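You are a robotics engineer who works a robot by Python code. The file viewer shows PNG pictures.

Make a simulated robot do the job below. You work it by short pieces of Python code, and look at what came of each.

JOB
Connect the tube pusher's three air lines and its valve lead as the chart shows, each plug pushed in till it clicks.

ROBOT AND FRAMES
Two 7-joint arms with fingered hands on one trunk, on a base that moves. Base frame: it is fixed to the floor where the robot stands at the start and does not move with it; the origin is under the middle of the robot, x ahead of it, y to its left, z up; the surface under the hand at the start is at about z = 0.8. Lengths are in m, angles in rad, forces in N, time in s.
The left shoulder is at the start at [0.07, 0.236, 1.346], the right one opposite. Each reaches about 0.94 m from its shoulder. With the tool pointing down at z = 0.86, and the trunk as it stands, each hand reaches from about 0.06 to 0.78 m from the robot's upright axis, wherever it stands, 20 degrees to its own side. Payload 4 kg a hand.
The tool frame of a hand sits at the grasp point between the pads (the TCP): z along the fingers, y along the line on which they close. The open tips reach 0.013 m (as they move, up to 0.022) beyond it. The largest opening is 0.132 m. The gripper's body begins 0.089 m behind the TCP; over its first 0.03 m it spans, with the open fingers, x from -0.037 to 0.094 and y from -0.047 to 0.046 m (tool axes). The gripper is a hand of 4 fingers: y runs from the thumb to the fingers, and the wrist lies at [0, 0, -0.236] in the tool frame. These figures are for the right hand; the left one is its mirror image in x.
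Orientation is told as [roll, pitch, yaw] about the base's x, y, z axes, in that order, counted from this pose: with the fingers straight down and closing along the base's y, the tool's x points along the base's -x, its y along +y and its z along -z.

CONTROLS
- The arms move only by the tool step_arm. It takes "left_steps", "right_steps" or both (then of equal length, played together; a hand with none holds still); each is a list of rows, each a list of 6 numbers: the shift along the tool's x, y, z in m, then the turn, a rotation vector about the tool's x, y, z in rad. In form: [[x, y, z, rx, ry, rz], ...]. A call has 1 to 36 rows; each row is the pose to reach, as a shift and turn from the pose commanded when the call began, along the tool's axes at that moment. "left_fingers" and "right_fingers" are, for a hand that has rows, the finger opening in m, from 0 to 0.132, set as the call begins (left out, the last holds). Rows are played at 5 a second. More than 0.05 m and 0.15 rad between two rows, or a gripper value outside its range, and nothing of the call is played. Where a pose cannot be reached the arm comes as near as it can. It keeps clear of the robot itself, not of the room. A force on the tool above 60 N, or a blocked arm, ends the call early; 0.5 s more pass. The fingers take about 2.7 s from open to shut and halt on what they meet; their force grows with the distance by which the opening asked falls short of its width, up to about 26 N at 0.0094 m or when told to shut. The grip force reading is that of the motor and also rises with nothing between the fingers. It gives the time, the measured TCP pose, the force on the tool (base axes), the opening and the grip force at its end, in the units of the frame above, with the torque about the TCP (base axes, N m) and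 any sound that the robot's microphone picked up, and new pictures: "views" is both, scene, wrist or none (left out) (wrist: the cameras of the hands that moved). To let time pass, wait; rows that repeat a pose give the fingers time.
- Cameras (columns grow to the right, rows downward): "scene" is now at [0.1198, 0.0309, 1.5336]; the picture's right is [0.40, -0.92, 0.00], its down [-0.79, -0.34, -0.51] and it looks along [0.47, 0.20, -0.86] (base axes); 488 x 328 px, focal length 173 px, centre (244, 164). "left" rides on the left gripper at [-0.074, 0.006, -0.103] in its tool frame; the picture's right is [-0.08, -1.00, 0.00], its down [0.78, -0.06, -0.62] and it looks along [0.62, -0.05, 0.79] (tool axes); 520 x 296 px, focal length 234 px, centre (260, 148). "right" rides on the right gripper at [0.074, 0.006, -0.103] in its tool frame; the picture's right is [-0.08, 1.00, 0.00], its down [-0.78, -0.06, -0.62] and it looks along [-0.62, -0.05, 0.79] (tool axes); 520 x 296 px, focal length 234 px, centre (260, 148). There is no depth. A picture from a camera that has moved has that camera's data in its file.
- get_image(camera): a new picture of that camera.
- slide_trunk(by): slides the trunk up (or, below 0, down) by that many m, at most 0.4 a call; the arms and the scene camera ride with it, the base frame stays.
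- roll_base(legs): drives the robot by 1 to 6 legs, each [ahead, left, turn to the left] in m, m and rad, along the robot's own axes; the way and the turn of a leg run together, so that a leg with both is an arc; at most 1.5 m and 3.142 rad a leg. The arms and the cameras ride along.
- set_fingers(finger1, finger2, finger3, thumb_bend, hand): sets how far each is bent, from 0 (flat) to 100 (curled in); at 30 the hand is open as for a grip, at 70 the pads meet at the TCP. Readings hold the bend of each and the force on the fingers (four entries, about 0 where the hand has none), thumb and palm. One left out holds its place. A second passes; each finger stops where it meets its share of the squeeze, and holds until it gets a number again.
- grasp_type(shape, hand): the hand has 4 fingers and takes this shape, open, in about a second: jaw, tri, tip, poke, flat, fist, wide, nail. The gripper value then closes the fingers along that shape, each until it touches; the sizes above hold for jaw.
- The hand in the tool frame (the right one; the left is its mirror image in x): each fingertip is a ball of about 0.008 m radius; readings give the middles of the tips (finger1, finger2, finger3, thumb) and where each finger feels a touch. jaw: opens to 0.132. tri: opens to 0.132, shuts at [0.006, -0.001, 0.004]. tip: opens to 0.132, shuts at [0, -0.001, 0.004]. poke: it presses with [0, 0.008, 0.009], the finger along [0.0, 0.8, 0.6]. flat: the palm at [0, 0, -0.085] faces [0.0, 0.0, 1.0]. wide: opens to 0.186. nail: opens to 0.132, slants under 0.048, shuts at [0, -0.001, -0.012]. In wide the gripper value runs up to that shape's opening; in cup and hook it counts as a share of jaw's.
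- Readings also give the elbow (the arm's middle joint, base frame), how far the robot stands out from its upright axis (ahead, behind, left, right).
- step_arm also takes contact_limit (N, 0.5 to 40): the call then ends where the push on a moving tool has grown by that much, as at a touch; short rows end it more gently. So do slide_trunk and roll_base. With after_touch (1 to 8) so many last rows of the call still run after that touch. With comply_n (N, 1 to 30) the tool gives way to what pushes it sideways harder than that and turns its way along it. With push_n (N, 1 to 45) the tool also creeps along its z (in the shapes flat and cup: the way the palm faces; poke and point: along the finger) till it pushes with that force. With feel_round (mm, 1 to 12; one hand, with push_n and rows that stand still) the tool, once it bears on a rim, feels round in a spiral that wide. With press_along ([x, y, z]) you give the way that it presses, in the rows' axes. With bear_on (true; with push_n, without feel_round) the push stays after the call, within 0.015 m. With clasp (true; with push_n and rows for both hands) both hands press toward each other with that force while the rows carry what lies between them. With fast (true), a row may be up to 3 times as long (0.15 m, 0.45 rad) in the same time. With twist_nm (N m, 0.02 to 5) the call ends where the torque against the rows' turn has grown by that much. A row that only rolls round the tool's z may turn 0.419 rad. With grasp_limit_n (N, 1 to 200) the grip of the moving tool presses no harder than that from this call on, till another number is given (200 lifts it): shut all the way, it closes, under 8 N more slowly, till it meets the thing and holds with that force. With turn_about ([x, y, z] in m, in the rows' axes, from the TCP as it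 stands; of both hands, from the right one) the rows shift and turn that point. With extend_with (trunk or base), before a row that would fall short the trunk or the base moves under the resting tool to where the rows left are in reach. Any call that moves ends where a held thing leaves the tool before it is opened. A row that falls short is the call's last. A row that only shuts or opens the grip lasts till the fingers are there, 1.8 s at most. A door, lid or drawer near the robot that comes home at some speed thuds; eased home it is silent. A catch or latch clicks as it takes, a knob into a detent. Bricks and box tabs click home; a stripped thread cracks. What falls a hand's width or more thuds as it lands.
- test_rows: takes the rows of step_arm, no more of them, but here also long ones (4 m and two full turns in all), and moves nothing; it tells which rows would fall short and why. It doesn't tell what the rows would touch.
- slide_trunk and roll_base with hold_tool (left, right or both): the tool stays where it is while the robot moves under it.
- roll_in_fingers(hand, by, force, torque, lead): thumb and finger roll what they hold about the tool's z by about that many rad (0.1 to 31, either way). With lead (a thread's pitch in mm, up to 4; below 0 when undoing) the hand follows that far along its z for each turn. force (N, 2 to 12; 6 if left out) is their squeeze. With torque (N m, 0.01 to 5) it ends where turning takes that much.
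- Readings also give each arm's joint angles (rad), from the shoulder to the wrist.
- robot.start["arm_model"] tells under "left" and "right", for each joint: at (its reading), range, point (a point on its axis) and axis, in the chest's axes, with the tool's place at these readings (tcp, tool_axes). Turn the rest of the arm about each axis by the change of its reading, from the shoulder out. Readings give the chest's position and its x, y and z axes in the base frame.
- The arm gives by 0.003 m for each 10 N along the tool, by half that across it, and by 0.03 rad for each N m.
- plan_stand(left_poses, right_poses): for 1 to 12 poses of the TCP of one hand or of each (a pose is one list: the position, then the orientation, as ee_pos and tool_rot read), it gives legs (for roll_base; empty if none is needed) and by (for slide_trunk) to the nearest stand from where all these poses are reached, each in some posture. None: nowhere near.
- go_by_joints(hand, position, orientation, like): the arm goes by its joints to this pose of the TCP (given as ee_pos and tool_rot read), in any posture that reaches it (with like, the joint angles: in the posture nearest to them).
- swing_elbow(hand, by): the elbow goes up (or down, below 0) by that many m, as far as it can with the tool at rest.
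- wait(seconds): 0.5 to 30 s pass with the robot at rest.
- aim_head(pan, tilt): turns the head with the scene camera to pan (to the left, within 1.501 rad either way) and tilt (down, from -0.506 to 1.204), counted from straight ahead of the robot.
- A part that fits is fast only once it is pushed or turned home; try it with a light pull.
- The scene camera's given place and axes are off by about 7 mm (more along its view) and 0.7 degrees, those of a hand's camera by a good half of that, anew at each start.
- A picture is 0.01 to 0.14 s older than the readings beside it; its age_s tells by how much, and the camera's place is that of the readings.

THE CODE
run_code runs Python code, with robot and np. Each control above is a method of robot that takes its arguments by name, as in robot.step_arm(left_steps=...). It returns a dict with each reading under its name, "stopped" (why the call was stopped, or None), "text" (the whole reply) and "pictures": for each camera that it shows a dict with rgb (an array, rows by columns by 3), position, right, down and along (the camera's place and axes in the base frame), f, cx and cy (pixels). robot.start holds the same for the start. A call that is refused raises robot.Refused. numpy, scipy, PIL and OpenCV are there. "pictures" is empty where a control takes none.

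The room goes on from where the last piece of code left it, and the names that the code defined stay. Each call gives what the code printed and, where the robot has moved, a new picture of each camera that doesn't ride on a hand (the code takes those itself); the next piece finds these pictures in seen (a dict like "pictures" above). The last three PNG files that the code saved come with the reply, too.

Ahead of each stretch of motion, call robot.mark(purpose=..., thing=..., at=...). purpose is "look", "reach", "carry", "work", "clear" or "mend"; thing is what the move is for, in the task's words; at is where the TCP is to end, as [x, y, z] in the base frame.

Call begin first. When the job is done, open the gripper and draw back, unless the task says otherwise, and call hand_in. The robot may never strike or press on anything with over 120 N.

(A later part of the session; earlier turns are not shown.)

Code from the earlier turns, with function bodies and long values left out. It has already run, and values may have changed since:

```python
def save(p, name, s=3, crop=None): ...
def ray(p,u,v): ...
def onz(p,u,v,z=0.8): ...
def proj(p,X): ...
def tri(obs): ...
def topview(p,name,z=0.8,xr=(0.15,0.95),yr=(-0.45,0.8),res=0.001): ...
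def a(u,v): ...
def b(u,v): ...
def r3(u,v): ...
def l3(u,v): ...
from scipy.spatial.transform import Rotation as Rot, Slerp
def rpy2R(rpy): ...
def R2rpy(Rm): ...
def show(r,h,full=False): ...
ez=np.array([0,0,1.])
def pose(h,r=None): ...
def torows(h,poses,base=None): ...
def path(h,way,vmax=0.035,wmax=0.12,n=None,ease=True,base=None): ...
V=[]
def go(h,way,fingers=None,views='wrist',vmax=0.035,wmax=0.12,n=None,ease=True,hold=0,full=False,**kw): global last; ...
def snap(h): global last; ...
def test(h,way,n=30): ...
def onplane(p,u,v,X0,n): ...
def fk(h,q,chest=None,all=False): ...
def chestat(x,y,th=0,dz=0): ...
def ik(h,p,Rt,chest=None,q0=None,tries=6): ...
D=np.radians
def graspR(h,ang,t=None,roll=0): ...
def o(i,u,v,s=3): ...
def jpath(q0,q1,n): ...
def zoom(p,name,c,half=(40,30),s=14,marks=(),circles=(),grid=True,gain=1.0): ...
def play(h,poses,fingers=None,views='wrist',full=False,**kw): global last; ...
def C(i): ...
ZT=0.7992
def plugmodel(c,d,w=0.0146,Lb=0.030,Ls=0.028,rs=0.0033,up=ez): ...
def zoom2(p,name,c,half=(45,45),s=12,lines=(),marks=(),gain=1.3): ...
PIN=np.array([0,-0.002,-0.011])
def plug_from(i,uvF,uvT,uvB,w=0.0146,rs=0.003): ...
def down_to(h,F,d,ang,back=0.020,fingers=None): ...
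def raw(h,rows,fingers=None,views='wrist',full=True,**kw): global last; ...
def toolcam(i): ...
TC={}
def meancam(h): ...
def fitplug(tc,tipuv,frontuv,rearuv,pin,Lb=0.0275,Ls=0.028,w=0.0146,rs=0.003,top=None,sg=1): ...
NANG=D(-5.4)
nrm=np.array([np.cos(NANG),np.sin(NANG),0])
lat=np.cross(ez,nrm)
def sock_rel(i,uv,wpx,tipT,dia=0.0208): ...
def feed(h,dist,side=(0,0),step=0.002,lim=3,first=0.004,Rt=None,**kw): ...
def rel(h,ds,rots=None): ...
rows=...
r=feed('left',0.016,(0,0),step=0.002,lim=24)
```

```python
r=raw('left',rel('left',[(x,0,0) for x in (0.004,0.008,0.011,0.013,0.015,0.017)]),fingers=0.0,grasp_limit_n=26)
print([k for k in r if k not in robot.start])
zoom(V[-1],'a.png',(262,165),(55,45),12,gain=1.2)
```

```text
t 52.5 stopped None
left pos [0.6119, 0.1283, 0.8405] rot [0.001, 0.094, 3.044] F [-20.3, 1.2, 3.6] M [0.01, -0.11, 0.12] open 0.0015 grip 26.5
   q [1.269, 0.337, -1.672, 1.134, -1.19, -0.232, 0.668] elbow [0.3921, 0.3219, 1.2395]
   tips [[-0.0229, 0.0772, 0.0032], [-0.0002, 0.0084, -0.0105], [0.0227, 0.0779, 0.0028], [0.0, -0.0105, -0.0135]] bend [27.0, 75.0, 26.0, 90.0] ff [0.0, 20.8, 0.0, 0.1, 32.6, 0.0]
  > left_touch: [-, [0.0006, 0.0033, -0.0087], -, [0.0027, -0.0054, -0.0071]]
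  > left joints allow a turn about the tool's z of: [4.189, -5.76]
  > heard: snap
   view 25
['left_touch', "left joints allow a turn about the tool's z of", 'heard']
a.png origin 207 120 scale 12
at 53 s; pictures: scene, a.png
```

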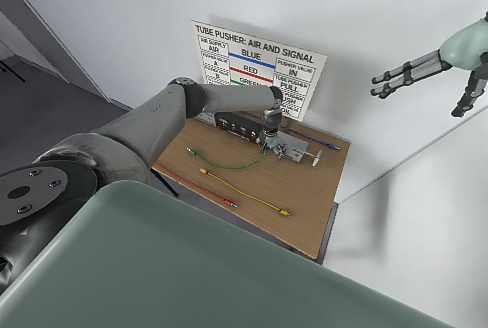

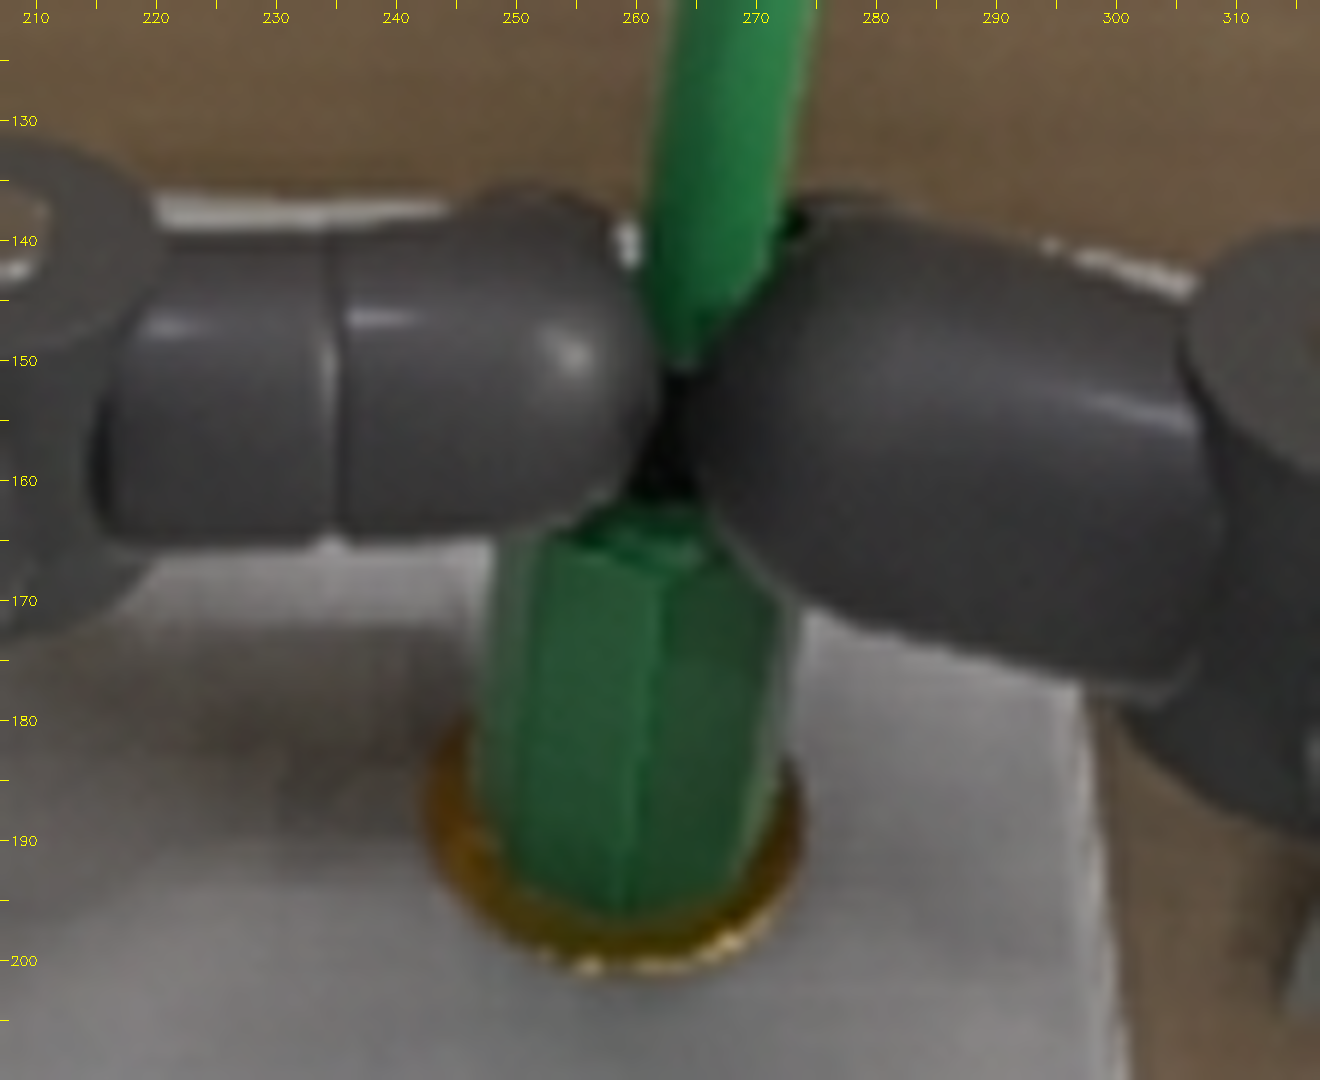

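```python
r=raw('left',rel('left',[(x,0,0) for x in (-0.005,-0.010,-0.013,-0.0145)]))
zoom(V[-1],'a.png',(262,165),(55,45),10,gain=1.2)
p=snap('scene'); topview(p,'b.png',z=0.806,xr=(0.25,0.75),yr=(-0.15,0.8),res=0.0006)
```

```text
t 53.6 stopped None
left pos [0.6092, 0.1274, 0.8425] rot [0.004, 0.106, 3.043] F [8.1, -1.6, 0.1] M [-0.02, 0.1, -0.03] open 0.0002 grip 26.2
   q [1.267, 0.367, -1.662, 1.196, -1.189, -0.26, 0.696] elbow [0.3881, 0.3304, 1.2423]
   tips [[-0.0229, 0.0772, 0.0032], [-0.0001, 0.0077, -0.0113], [0.0223, 0.077, 0.0039], [0.0, -0.0105, -0.0135]] bend [27.0, 75.0, 27.0, 90.0] ff [0.0, 19.9, 0.0, 0.0, 17.6, 0.0]
  > left_touch: [-, [0.0015, 0.0018, -0.0076], -, [0.0011, -0.0054, -0.01]]
  > left joints allow a turn about the tool's z of: [4.189, -2.618]
   view 26
a.png origin 207 120 scale 10
   view 27
at 54 s; pictures: scene, a.png, b.png
```

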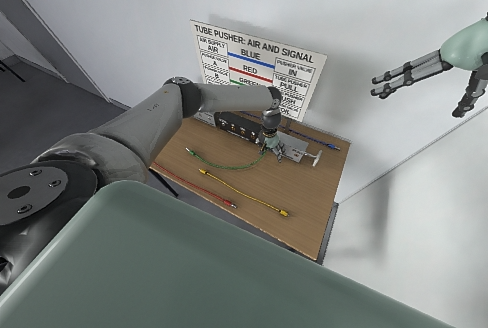

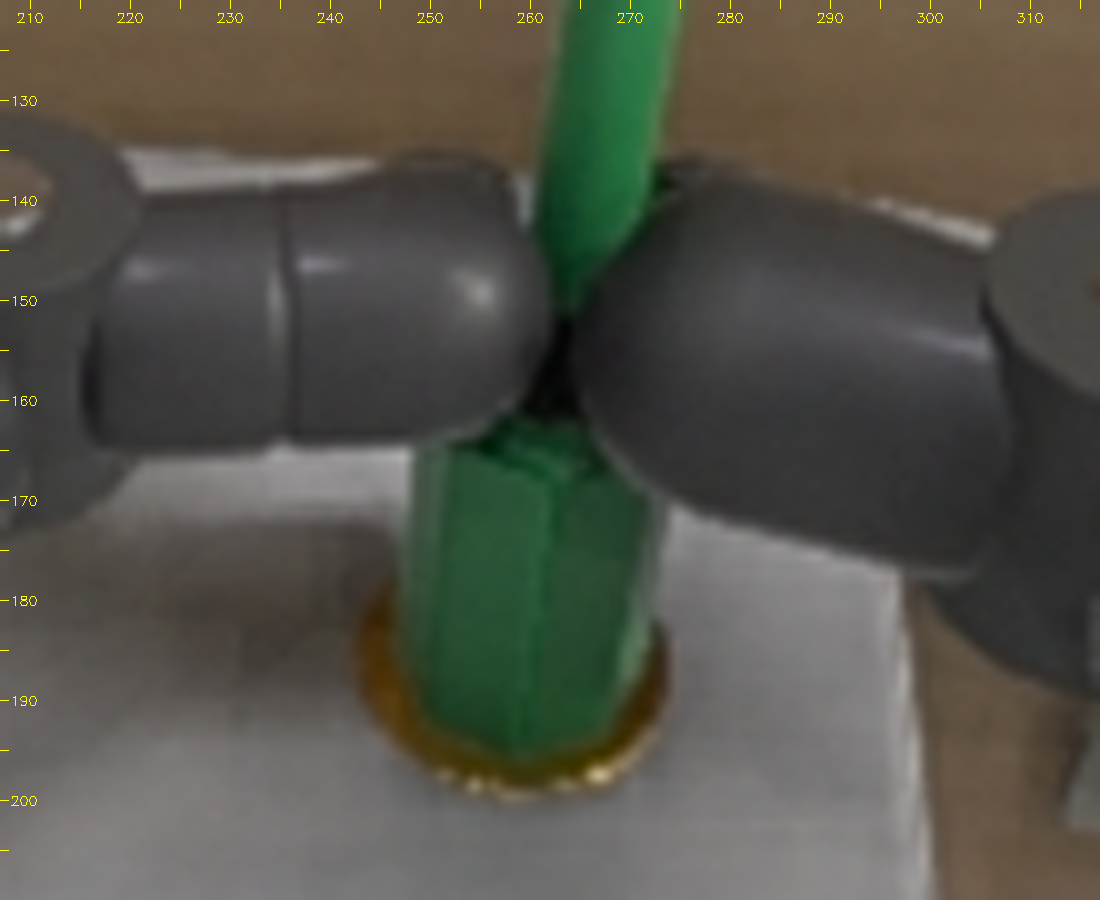

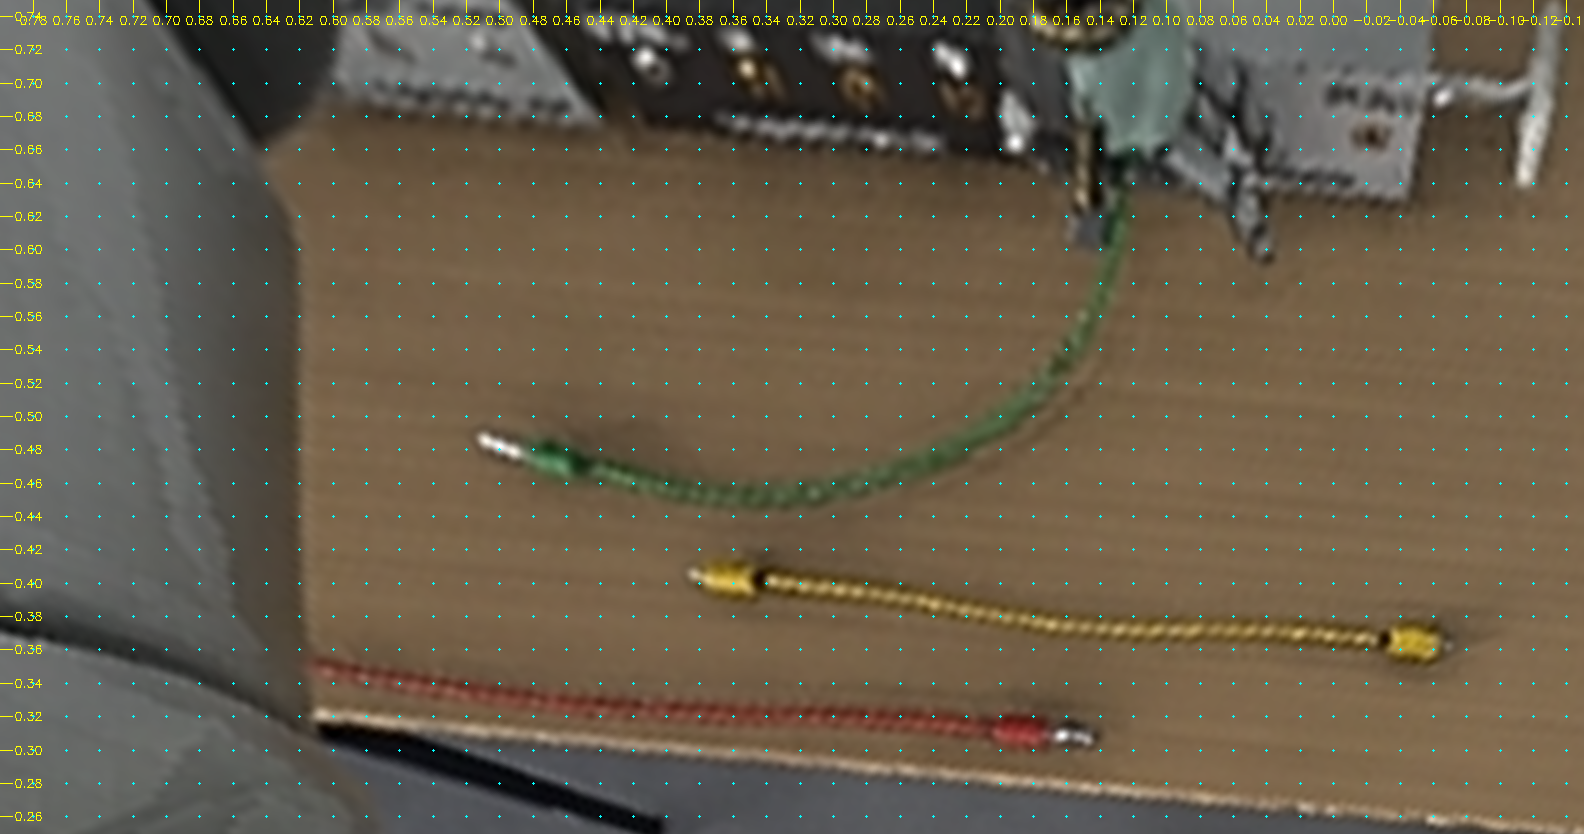

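```python
tc=meancam('left')
def ontool(tc,u,v,x): return onplane(tc,u,v,np.array([x,0,0]),np.array([1.,0,0]))
for nm,(u,v,x) in dict(thumbDIP=(995,450,-0.009),thumbDIPedge=(1052,462,-0.009),thumbPIP=(1187,570,-0.011),thumbPIPedge=(1268,610,-0.011),f2DIP=(591,420,-0.008),f2DIPedge=(543,420,-0.008)).items(): print(nm,ontool(tc,u/3,v/3,x))
robot.mark(purpose='clear',thing='green plug in PUSH',at=[0.59,0.135,0.9])
r=raw('left',rel('left',[(0.002,0,0),(0.004,0,0),(0.004,0,0)]),fingers=0.026,views='none',full=False)
G=np.array([0.474,0.468,0.806]); ang=D(72); d=np.array([np.cos(ang),np.sin(ang),0])
robot.mark(purpose='reach',thing='green air line, second plug',at=[0.472,0.462,0.80])
p0,R_=pose('left')
way=[(p0+ez*0.035-nrm*0.012,R_),(np.array([0.53,0.27,0.905]),graspR('left',D(25),D(3))),(np.r_[(G-d*0.012)[:2],0.845],graspR('left',ang,0))]
t=test('left',way,24)
if 'every row' in t['text']:
    r=go('left',way,vmax=0.035,wmax=0.12,full=True); save(V[-1],'a.png',3)
```

```text
left cam [-0.0766  0.0068 -0.1073] [0.0007 0.0009 0.0007]
thumbDIP [-0.009  -0.0332 -0.0188]
thumbDIPedge [-0.009  -0.0419 -0.021 ]
thumbPIP [-0.011  -0.052  -0.0448]
thumbPIPedge [-0.011  -0.0596 -0.0509]
f2DIP [-0.008   0.0319 -0.0162]
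f2DIPedge [-0.008   0.0393 -0.017 ]
t 54.8 stopped None
left pos [0.6088, 0.1264, 0.8416] rot [0.002, 0.102, 3.043] F [0.0, -0.1, 0.4] M [-0.03, -0.02, 0.01] open 0.0273 grip 0.0
   q [1.265, 0.36, -1.663, 1.183, -1.19, -0.255, 0.691] elbow [0.389, 0.3276, 1.239]
  > left joints allow a turn about the tool's z of: [4.189, -2.618]
every row is in reach
left fingertips at the last pose, as now bent (base frame): [[0.557, 0.405, 0.853], [0.49, 0.45, 0.855], [0.575, 0.447, 0.857], [0.448, 0.464, 0.857]]
t 59.0 stopped None
left pos [0.4711, 0.4576, 0.8438] rot [0.003, -0.001, -1.885] F [0.4, 0.1, 0.5] M [0.0, -0.01, 0.04] open 0.0272 grip 0.0
   q [1.255, 1.157, -1.733, 1.545, -1.107, -0.115, 1.63] elbow [0.23, 0.5381, 1.2861]
   tips [[-0.023, 0.0991, -0.0093], [-0.0001, 0.0205, -0.0106], [0.0228, 0.1038, -0.012], [-0.0005, -0.0231, -0.013]] bend [3.0, 68.0, 0.0, 50.0] ff [0.1, 0.0, 0.0, 0.1, 0.0, 0.0]
  > left joints allow a turn about the tool's z of: [4.712, -1.396]
   rows 15 miss [ 0.0008  0.001  -0.0012]
   view 28
at 59 s; pictures: scene, a.png
```

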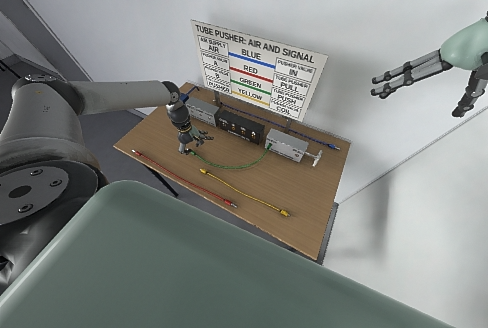

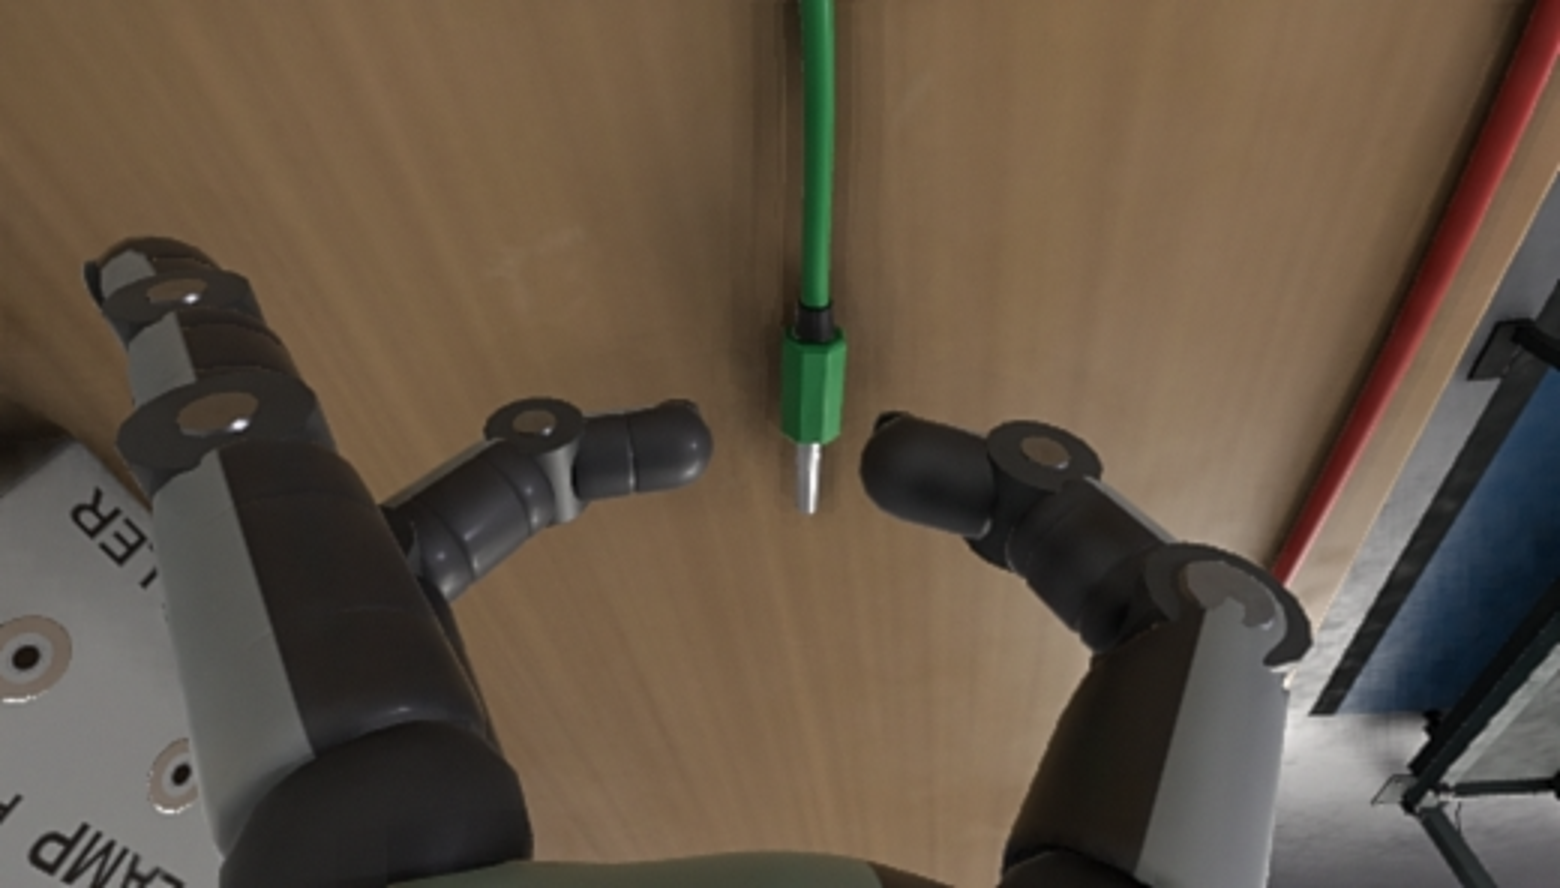

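```python
zoom(V[28],'a.png',(270,138),(35,42),14,gain=1.3)
```

```text
a.png origin 235 96 scale 14
at 59 s; pictures: a.png
```

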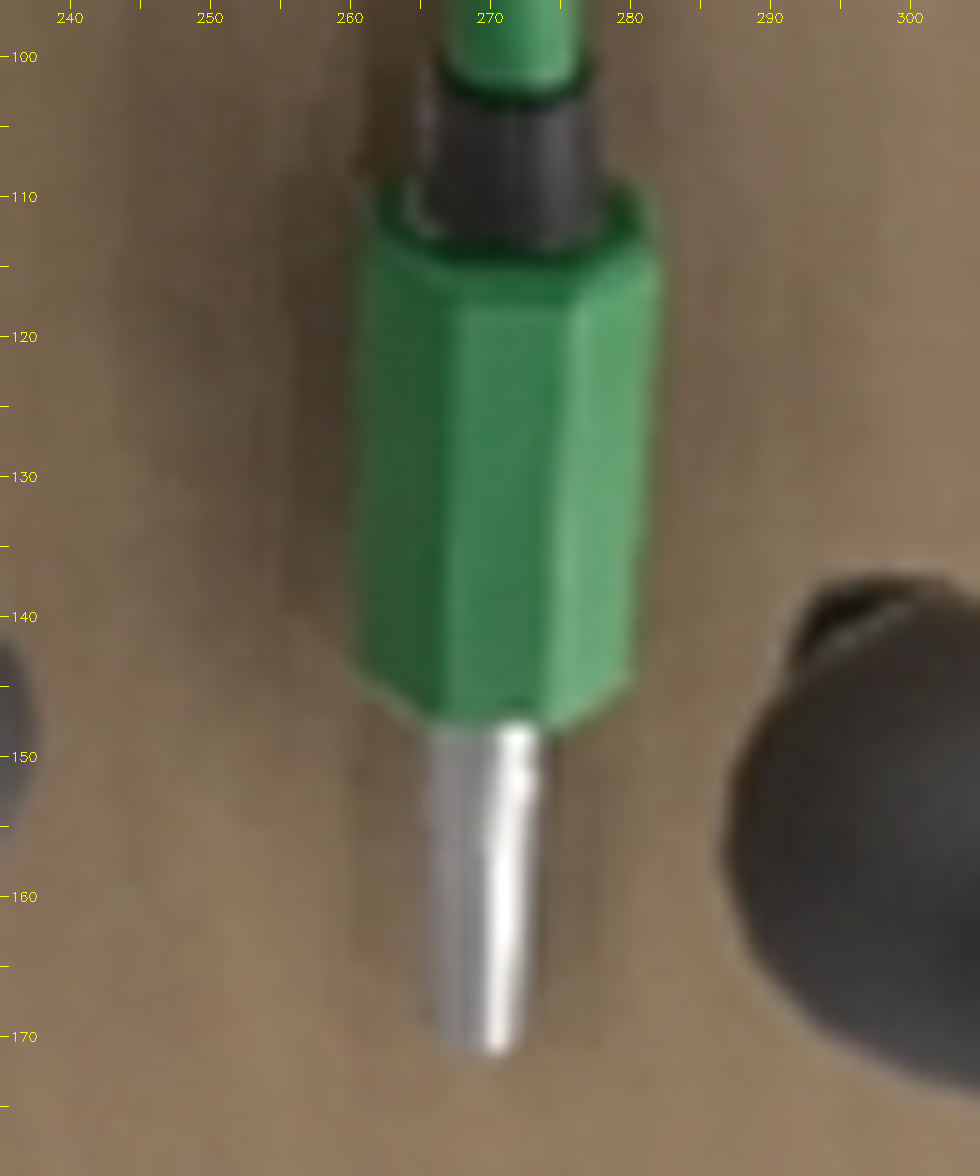

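```python
def down_to(h,F,d,ang,back=0.018,fingers=None,zt=None,t=0,roll=3):
    zt=ZT if zt is None else zt
    Rg=graspR(h,ang,D(t),D(-roll if h=='left' else roll)); g=F-d*back-(Rg@PIN)*[1,1,0]
    p0,R_=pose(h); z1=zt+0.008
    n=max(2,int(np.ceil((p0[2]-z1)/0.005)))
    sl=Slerp([0,1],Rot.from_matrix([R_,Rg]))
    ps=[]
    for k in range(1,n+1):
        s=min(1,1.6*k/n); ps.append((np.r_[p0[:2]+(g[:2]-p0[:2])*s,p0[2]+(z1-p0[2])*k/n],sl(s).as_matrix()))
    ps+=[(np.r_[g[:2],z],Rg) for z in np.arange(z1-0.003,zt-0.011,-0.002)]
    return play(h,ps,fingers=fingers,contact_limit=3,full=True)
F,d,ang=plug_from(28,(270,147.8),(268.8,171.6),(271.7,118))
r=down_to('left',F,d,ang)
zoom2(C(len(V)-1),'a.png',(262,165),(60,50),10,lines=plugmodel(F-ez*0.0073,d,Lb=0.028,rs=0.003))
```

```text
front [0.4723 0.4896 0.8138] ang 75.85178759546865 body 0.025680689743028992 stem 0.02859589180741452
t 62.6 stopped stopped in row 15 (left hand): the force on the tool changed by as much as was asked; the commanded pose now lies on the row's line, as far along as the tool got
left pos [0.468, 0.4712, 0.7959] rot [0.05, 0.003, -1.82] F [0.0, 0.8, 2.3] M [0.04, 0.02, 0.03] open 0.0269 grip 0.0
   q [1.141, 1.145, -1.738, 1.466, -0.942, -0.122, 1.616] elbow [0.2254, 0.5389, 1.2674]
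   tips [[-0.023, 0.0991, -0.0093], [-0.0001, 0.0205, -0.0106], [0.0228, 0.1038, -0.012], [-0.0005, -0.0231, -0.013]] bend [3.0, 68.0, 0.0, 51.0] ff [0.0, 0.0, 0.0, 0.0, 1.8, 0.0]
  > left_touch: [-, -, -, [0.0002, -0.0235, -0.0045]]
  > left joints allow a turn about the tool's z of: [4.887, -1.396]
  > stopped in row 15 (left hand): the force on the tool changed by as much as was asked; the commanded pose now lies on the row's line, as far along as the tool got
   rows 17 miss [-0.0024 -0.0003  0.0077]
   view 29
a.png origin 202 115 scale 10
at 63 s; pictures: scene, a.png
```

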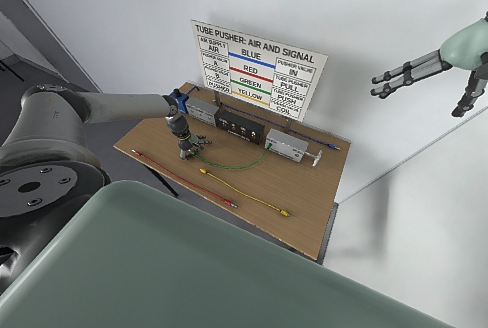

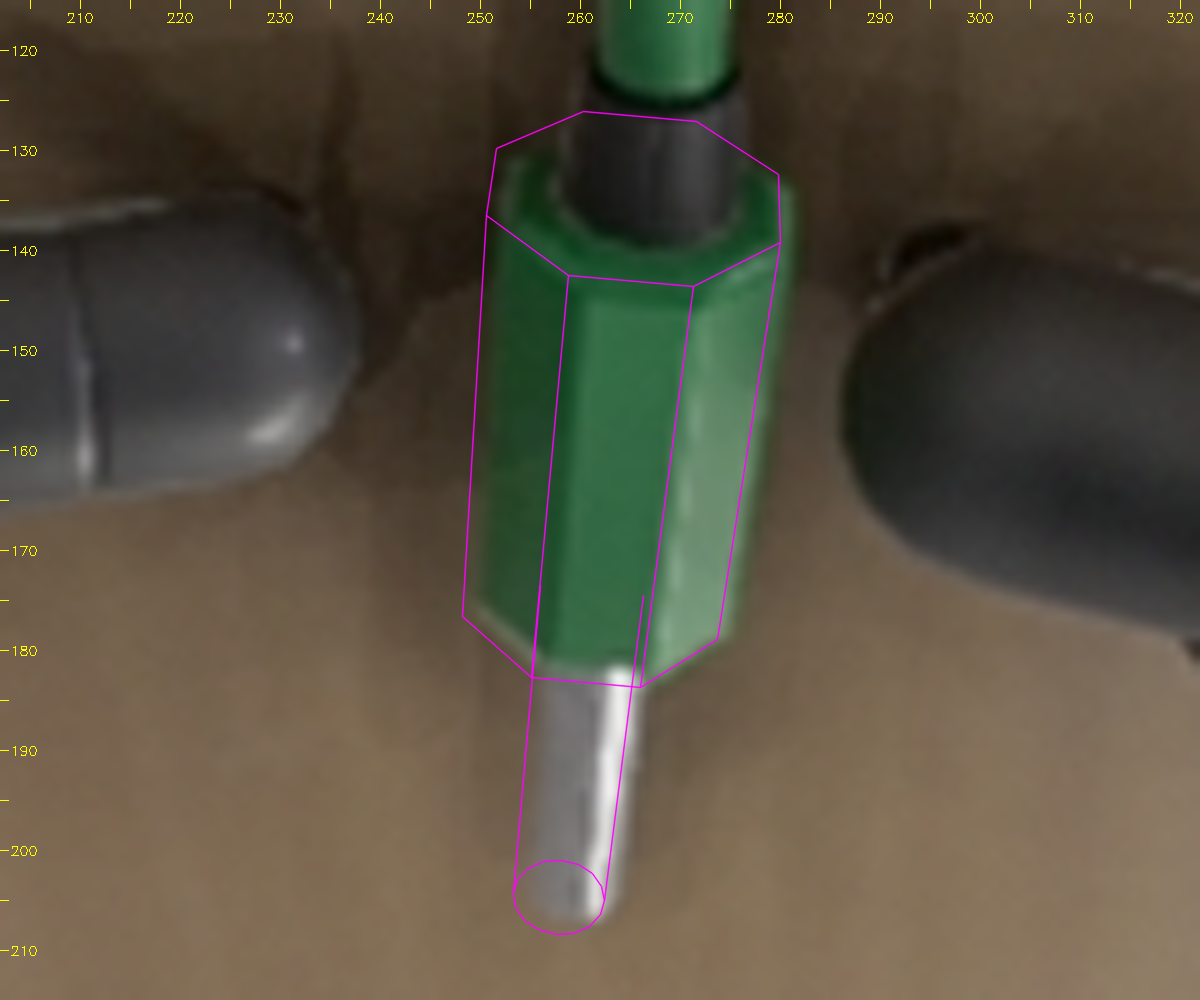

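```python
def pinch(h,n=5):
    r=raw(h,[[0]*6]*n,fingers=0.0,push_n=3,grasp_limit_n=5); return r
r=pinch('left')
zoom(V[-1],'b.png',(262,165),(60,50),8,gain=1.3)
ok=0.008<r['left_opening']<0.016
SB=np.array([0.6466,0.1251,0.8468])+lat*0.094
if ok:
    robot.mark(purpose='carry',thing='green air line plug to PUSHER VALVE B',at=list(map(float,SB-nrm*0.05)))
    r=raw('left',rel('left',[(0,0,z) for z in (0.007,0.015,0.023,0.031)]))
    zoom(V[-1],'a.png',(262,165),(60,50),10,gain=1.3)
```

```text
t 65.5 stopped None
left pos [0.4697, 0.4701, 0.7986] rot [0.065, 0.003, -1.821] F [0.8, -0.7, 3.8] M [-0.09, -0.35, -0.06] open 0.0112 grip 5.0
   q [1.138, 1.154, -1.735, 1.477, -0.925, -0.127, 1.614] elbow [0.221, 0.542, 1.2682]
   tips [[-0.0225, 0.0901, -0.0027], [0.0003, 0.012, -0.0111], [0.0229, 0.0902, -0.0022], [-0.0004, -0.017, -0.0133]] bend [13.0, 73.0, 13.0, 55.0] ff [2.1, 3.9, 2.0, 0.0, 3.9, 0.0]
  > left_touch: [[-0.0226, 0.0901, 0.0036], [0.0004, 0.0053, -0.0123], [0.0235, 0.0891, 0.0038], [0.0003, -0.0091, -0.0128]]
  > left joints allow a turn about the tool's z of: [4.887, -1.396]
   view 30
b.png origin 202 115 scale 8
t 66.7 stopped None
left pos [0.4683, 0.4719, 0.8259] rot [0.053, 0.004, -1.821] F [0.1, -0.5, -0.8] M [0.01, 0.03, 0.0] open 0.0112 grip 4.9
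   q [1.182, 1.19, -1.707, 1.532, -1.011, -0.131, 1.634] elbow [0.2152, 0.5481, 1.2814]
   tips [[-0.0229, 0.0828, 0.001], [0.0003, 0.012, -0.0111], [0.0233, 0.0861, 0.0004], [-0.0004, -0.017, -0.0133]] bend [22.0, 73.0, 16.0, 55.0] ff [0.0, 3.9, 0.0, 0.0, 3.9, 0.0]
  > left_touch: [-, [-0.0001, 0.0058, -0.0125], -, [-0.0005, -0.0096, -0.0125]]
  > left joints allow a turn about the tool's z of: [4.887, -1.396]
   view 31
a.png origin 202 115 scale 10
at 67 s; pictures: scene, b.png, a.png
```

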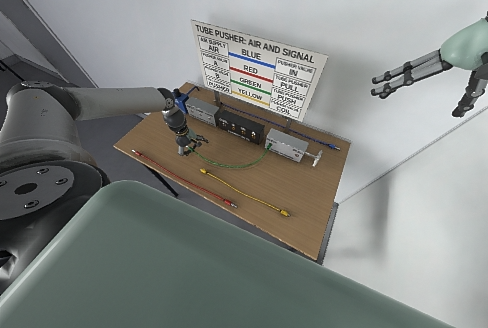

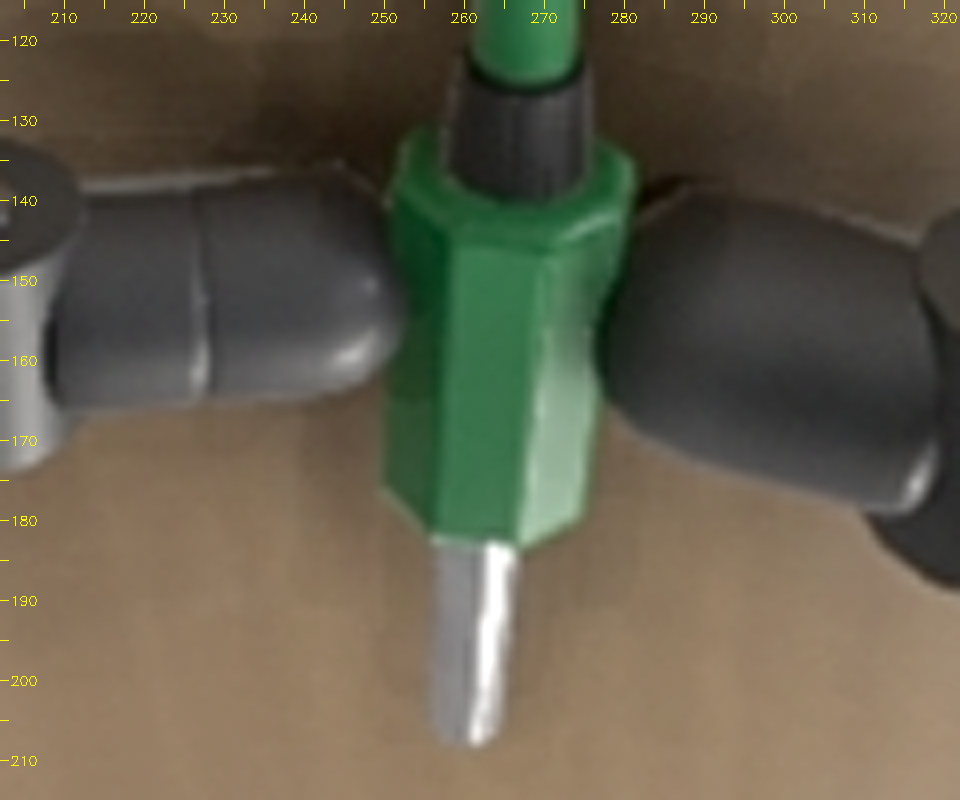

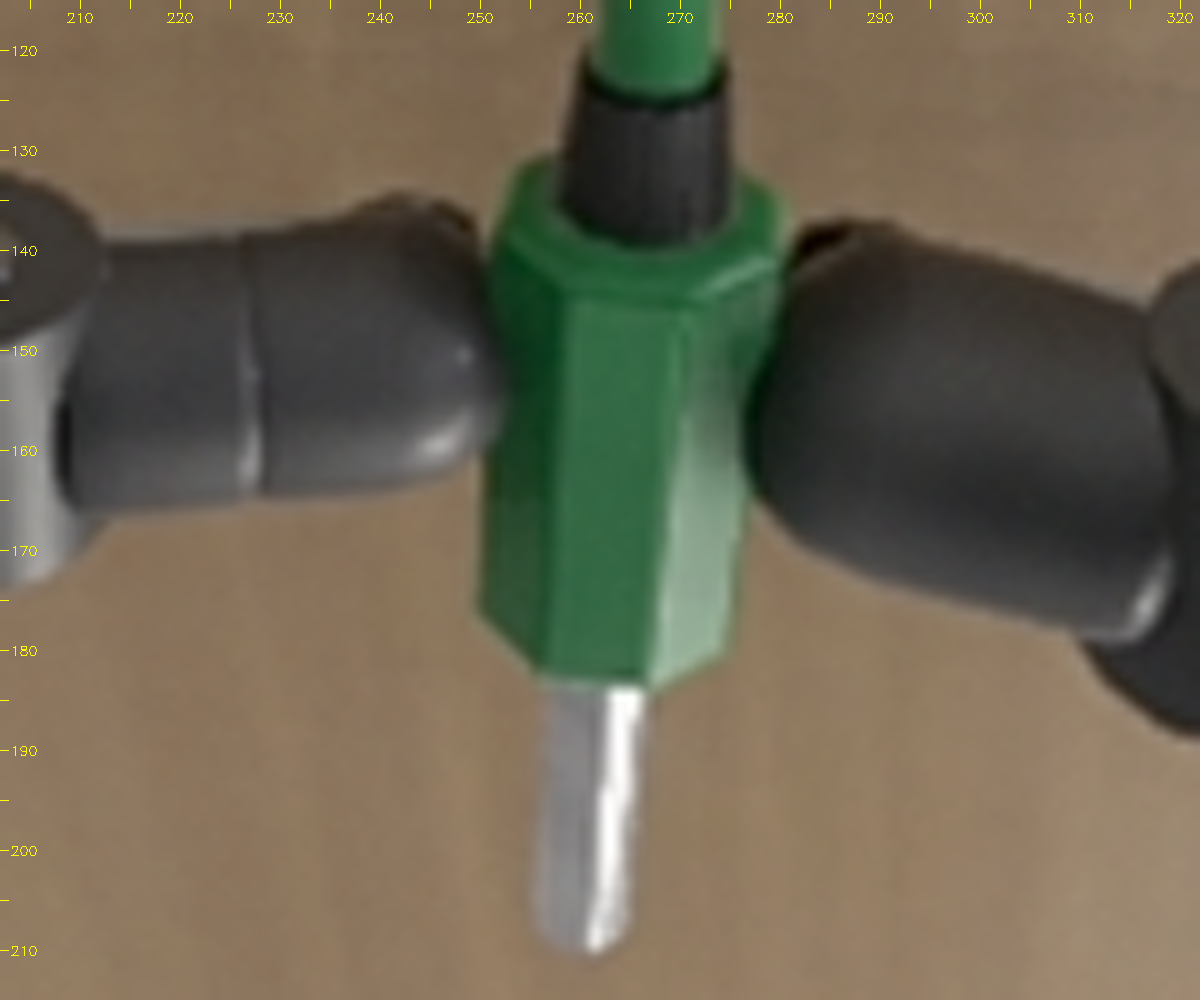

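```python
Ri=graspR('left',NANG,D(-1),D(-24))
tipT=np.array([0.047,-0.002,-0.0135])
tg=SB-nrm*0.032-Ri@tipT
way=[(np.array([0.535,0.38,0.845]),graspR('left',D(42),0,D(-12))),(tg,Ri)]
t=test('left',way+[(tg+nrm*0.06,Ri)],24)
if 'every row' in t['text']:
    r=go('left',way,fingers=0.0,grasp_limit_n=14,vmax=0.022,wmax=0.10,full=True); save(V[-1],'a.png',3)
    zoom(V[-1],'b.png',(260,185),(45,65),10,gain=1.4)
```

```text
every row is in reach
left fingertips at the last pose, as now bent (base frame): [[0.608, 0.14, 0.871], [0.637, 0.207, 0.852], [0.654, 0.133, 0.872], [0.64, 0.234, 0.842]]
t 70.6 stopped None
left pos [0.5789, 0.2185, 0.8367] rot [0.417, -0.019, 3.047] F [0.0, -0.5, 0.1] M [0.0, -0.02, -0.03] open 0.0096 grip 14.1
   q [1.312, 0.67, -1.84, 1.19, -0.925, 0.347, 0.478] elbow [0.3517, 0.4274, 1.2628]
   tips [[-0.0229, 0.0778, 0.003], [0.0, 0.0118, -0.0122], [0.0234, 0.0872, 0.0003], [0.0003, -0.016, -0.0122]] bend [26.0, 73.0, 17.0, 56.0] ff [0.0, 12.3, 0.1, 0.1, 12.5, 0.0]
  > left_touch: [-, [-0.0001, 0.0054, -0.0116], -, [-0.0007, -0.0091, -0.0116]]
  > left joints allow a turn about the tool's z of: [3.84, -2.793]
   rows 17 miss [ 0.003  -0.0007  0.0007]
   view 32
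b.png origin 215 120 scale 10
at 71 s; pictures: scene, a.png, b.png
```

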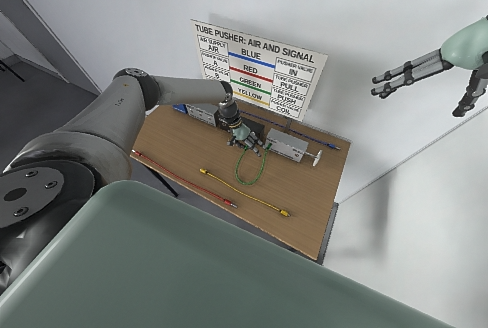

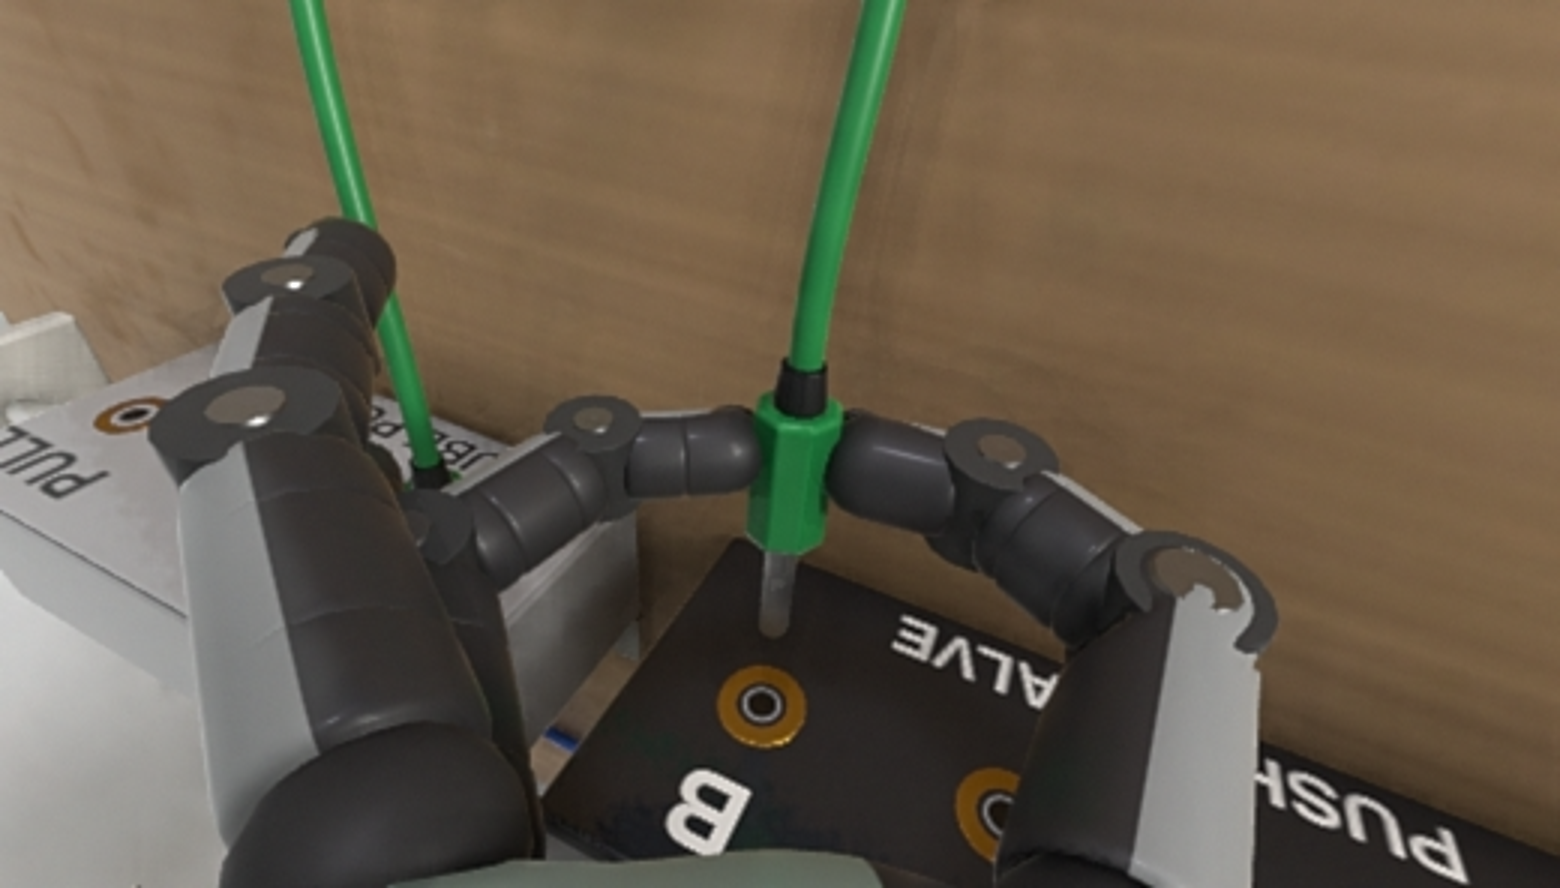

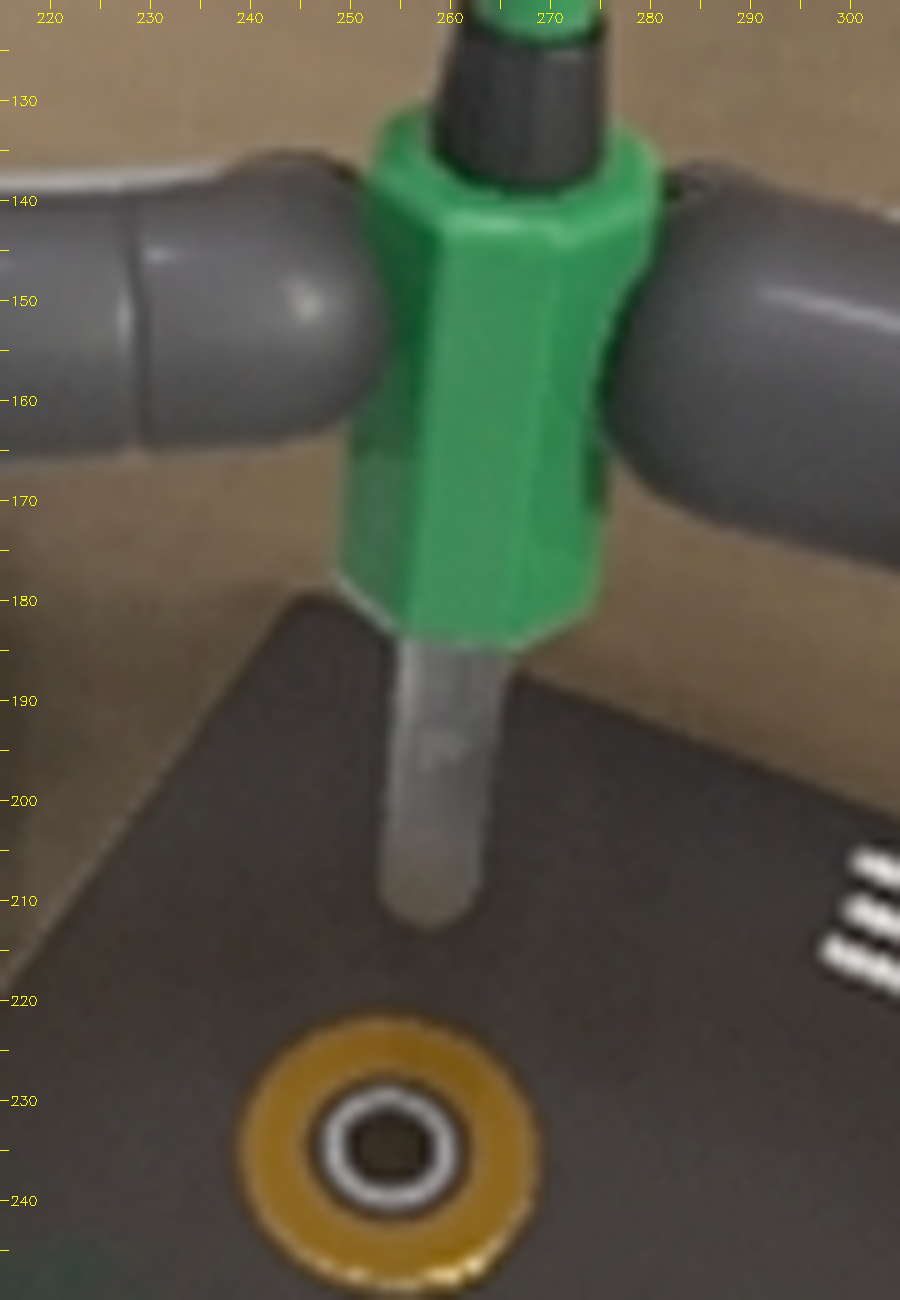

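```python
FACE=np.array([0.6466,0.1251,0.8468])
def align(i,suv,tipT,edge=(),face=None):
    p=C(i); tp,tR=V[i]['tcp']; tc=TC[V[i]['h']]
    q=dict(p); q['position']=tp+tR@tc['position']
    for k in ('right','down','along'): q[k]=tR@tc[k]
    tip=tp+tR@tipT; out={}
    cands={'plane':onplane(q,*suv,FACE if face is None else face,nrm),'height':onz(q,*suv,FACE[2])}
    if edge:
        E=np.array([onz(q,*e,ZT) for e in edge]); print('edge offs',(E-FACE)@nrm); cands['edge']=onplane(q,*suv,E.mean(0),nrm)
    for k,X in cands.items():
        e=X-tip; out[k]=np.array([e@nrm,e@lat,e[2]]); print(k,X,'ahead,left,up',out[k])
    return out
c,dd,tipT=fitplug(tc,(257.6,213),(260.6,184.6),(265.3,144),(0,-0.0018,-0.0116),top=0.0073,Lb=0.0265)
print('plug dir in base',pose('left')[1]@dd, nrm)
A_=align(32,(254,234.7),tipT,edge=[(248,179.6),(275,190.3),(304,201.8)])
```

```text
front [ 0.0172 -0.0009 -0.0126] pitch up 3.7 yaw -0.3 tip [ 0.0451 -0.0011 -0.0144] res [-0.3 -0.1  0.6  0.3 -0.3 -0.2  0.5  0.1]
plug dir in base [ 0.9972 -0.0639  0.0379] [ 0.9956 -0.0941  0.    ]
edge offs [0.0001 0.0006 0.001 ]
plane [0.6553 0.2173 0.8471] ahead,left,up [ 0.0308 -0.0008 -0.0015]
height [0.6558 0.2172 0.8468] ahead,left,up [ 0.0314 -0.0009 -0.0018]
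edge [0.6559 0.2172 0.8468] ahead,left,up [ 0.0314 -0.0009 -0.0018]
at 71 s; pictures: none, as the robot has not moved
```

```python
def approach(h,e,tipT,dd,stand=0.007):
    tp,tR=pose(h); db=tR@dd; ax=np.cross(db,nrm); Rn=Rot.from_rotvec(ax).as_matrix()@tR
    tip=tp+tR@tipT+nrm*(e[0]-stand)+lat*e[1]+ez*e[2]
    return go(h,[(tip-Rn@tipT,Rn)],vmax=0.010,wmax=0.04,full=True)
r=approach('left',A_['edge'],tipT,dd)
zoom(V[-1],'b.png',(260,185),(45,55),11,gain=1.4)
```

```text
t 72.6 stopped None
left pos [0.6011, 0.2163, 0.8371] rot [0.426, -0.055, 3.018] F [0.1, 0.4, 0.4] M [-0.05, 0.0, -0.01] open 0.0096 grip 14.3
   q [1.332, 0.541, -1.89, 0.969, -0.977, 0.485, 0.398] elbow [0.3709, 0.3886, 1.2628]
   tips [[-0.0229, 0.0778, 0.003], [0.0, 0.0118, -0.0122], [0.0234, 0.0872, 0.0003], [0.0003, -0.016, -0.0122]] bend [26.0, 73.0, 17.0, 56.0] ff [0.1, 12.1, 0.0, 0.1, 12.6, 0.1]
  > left_touch: [-, [0.0005, 0.0066, -0.0119], -, [0.0, -0.0094, -0.0112]]
  > left joints allow a turn about the tool's z of: [3.84, -3.142]
   rows 5 miss [-0.0016 -0.0004  0.0005]
   view 33
b.png origin 215 130 scale 11
at 73 s; pictures: scene, b.png
```

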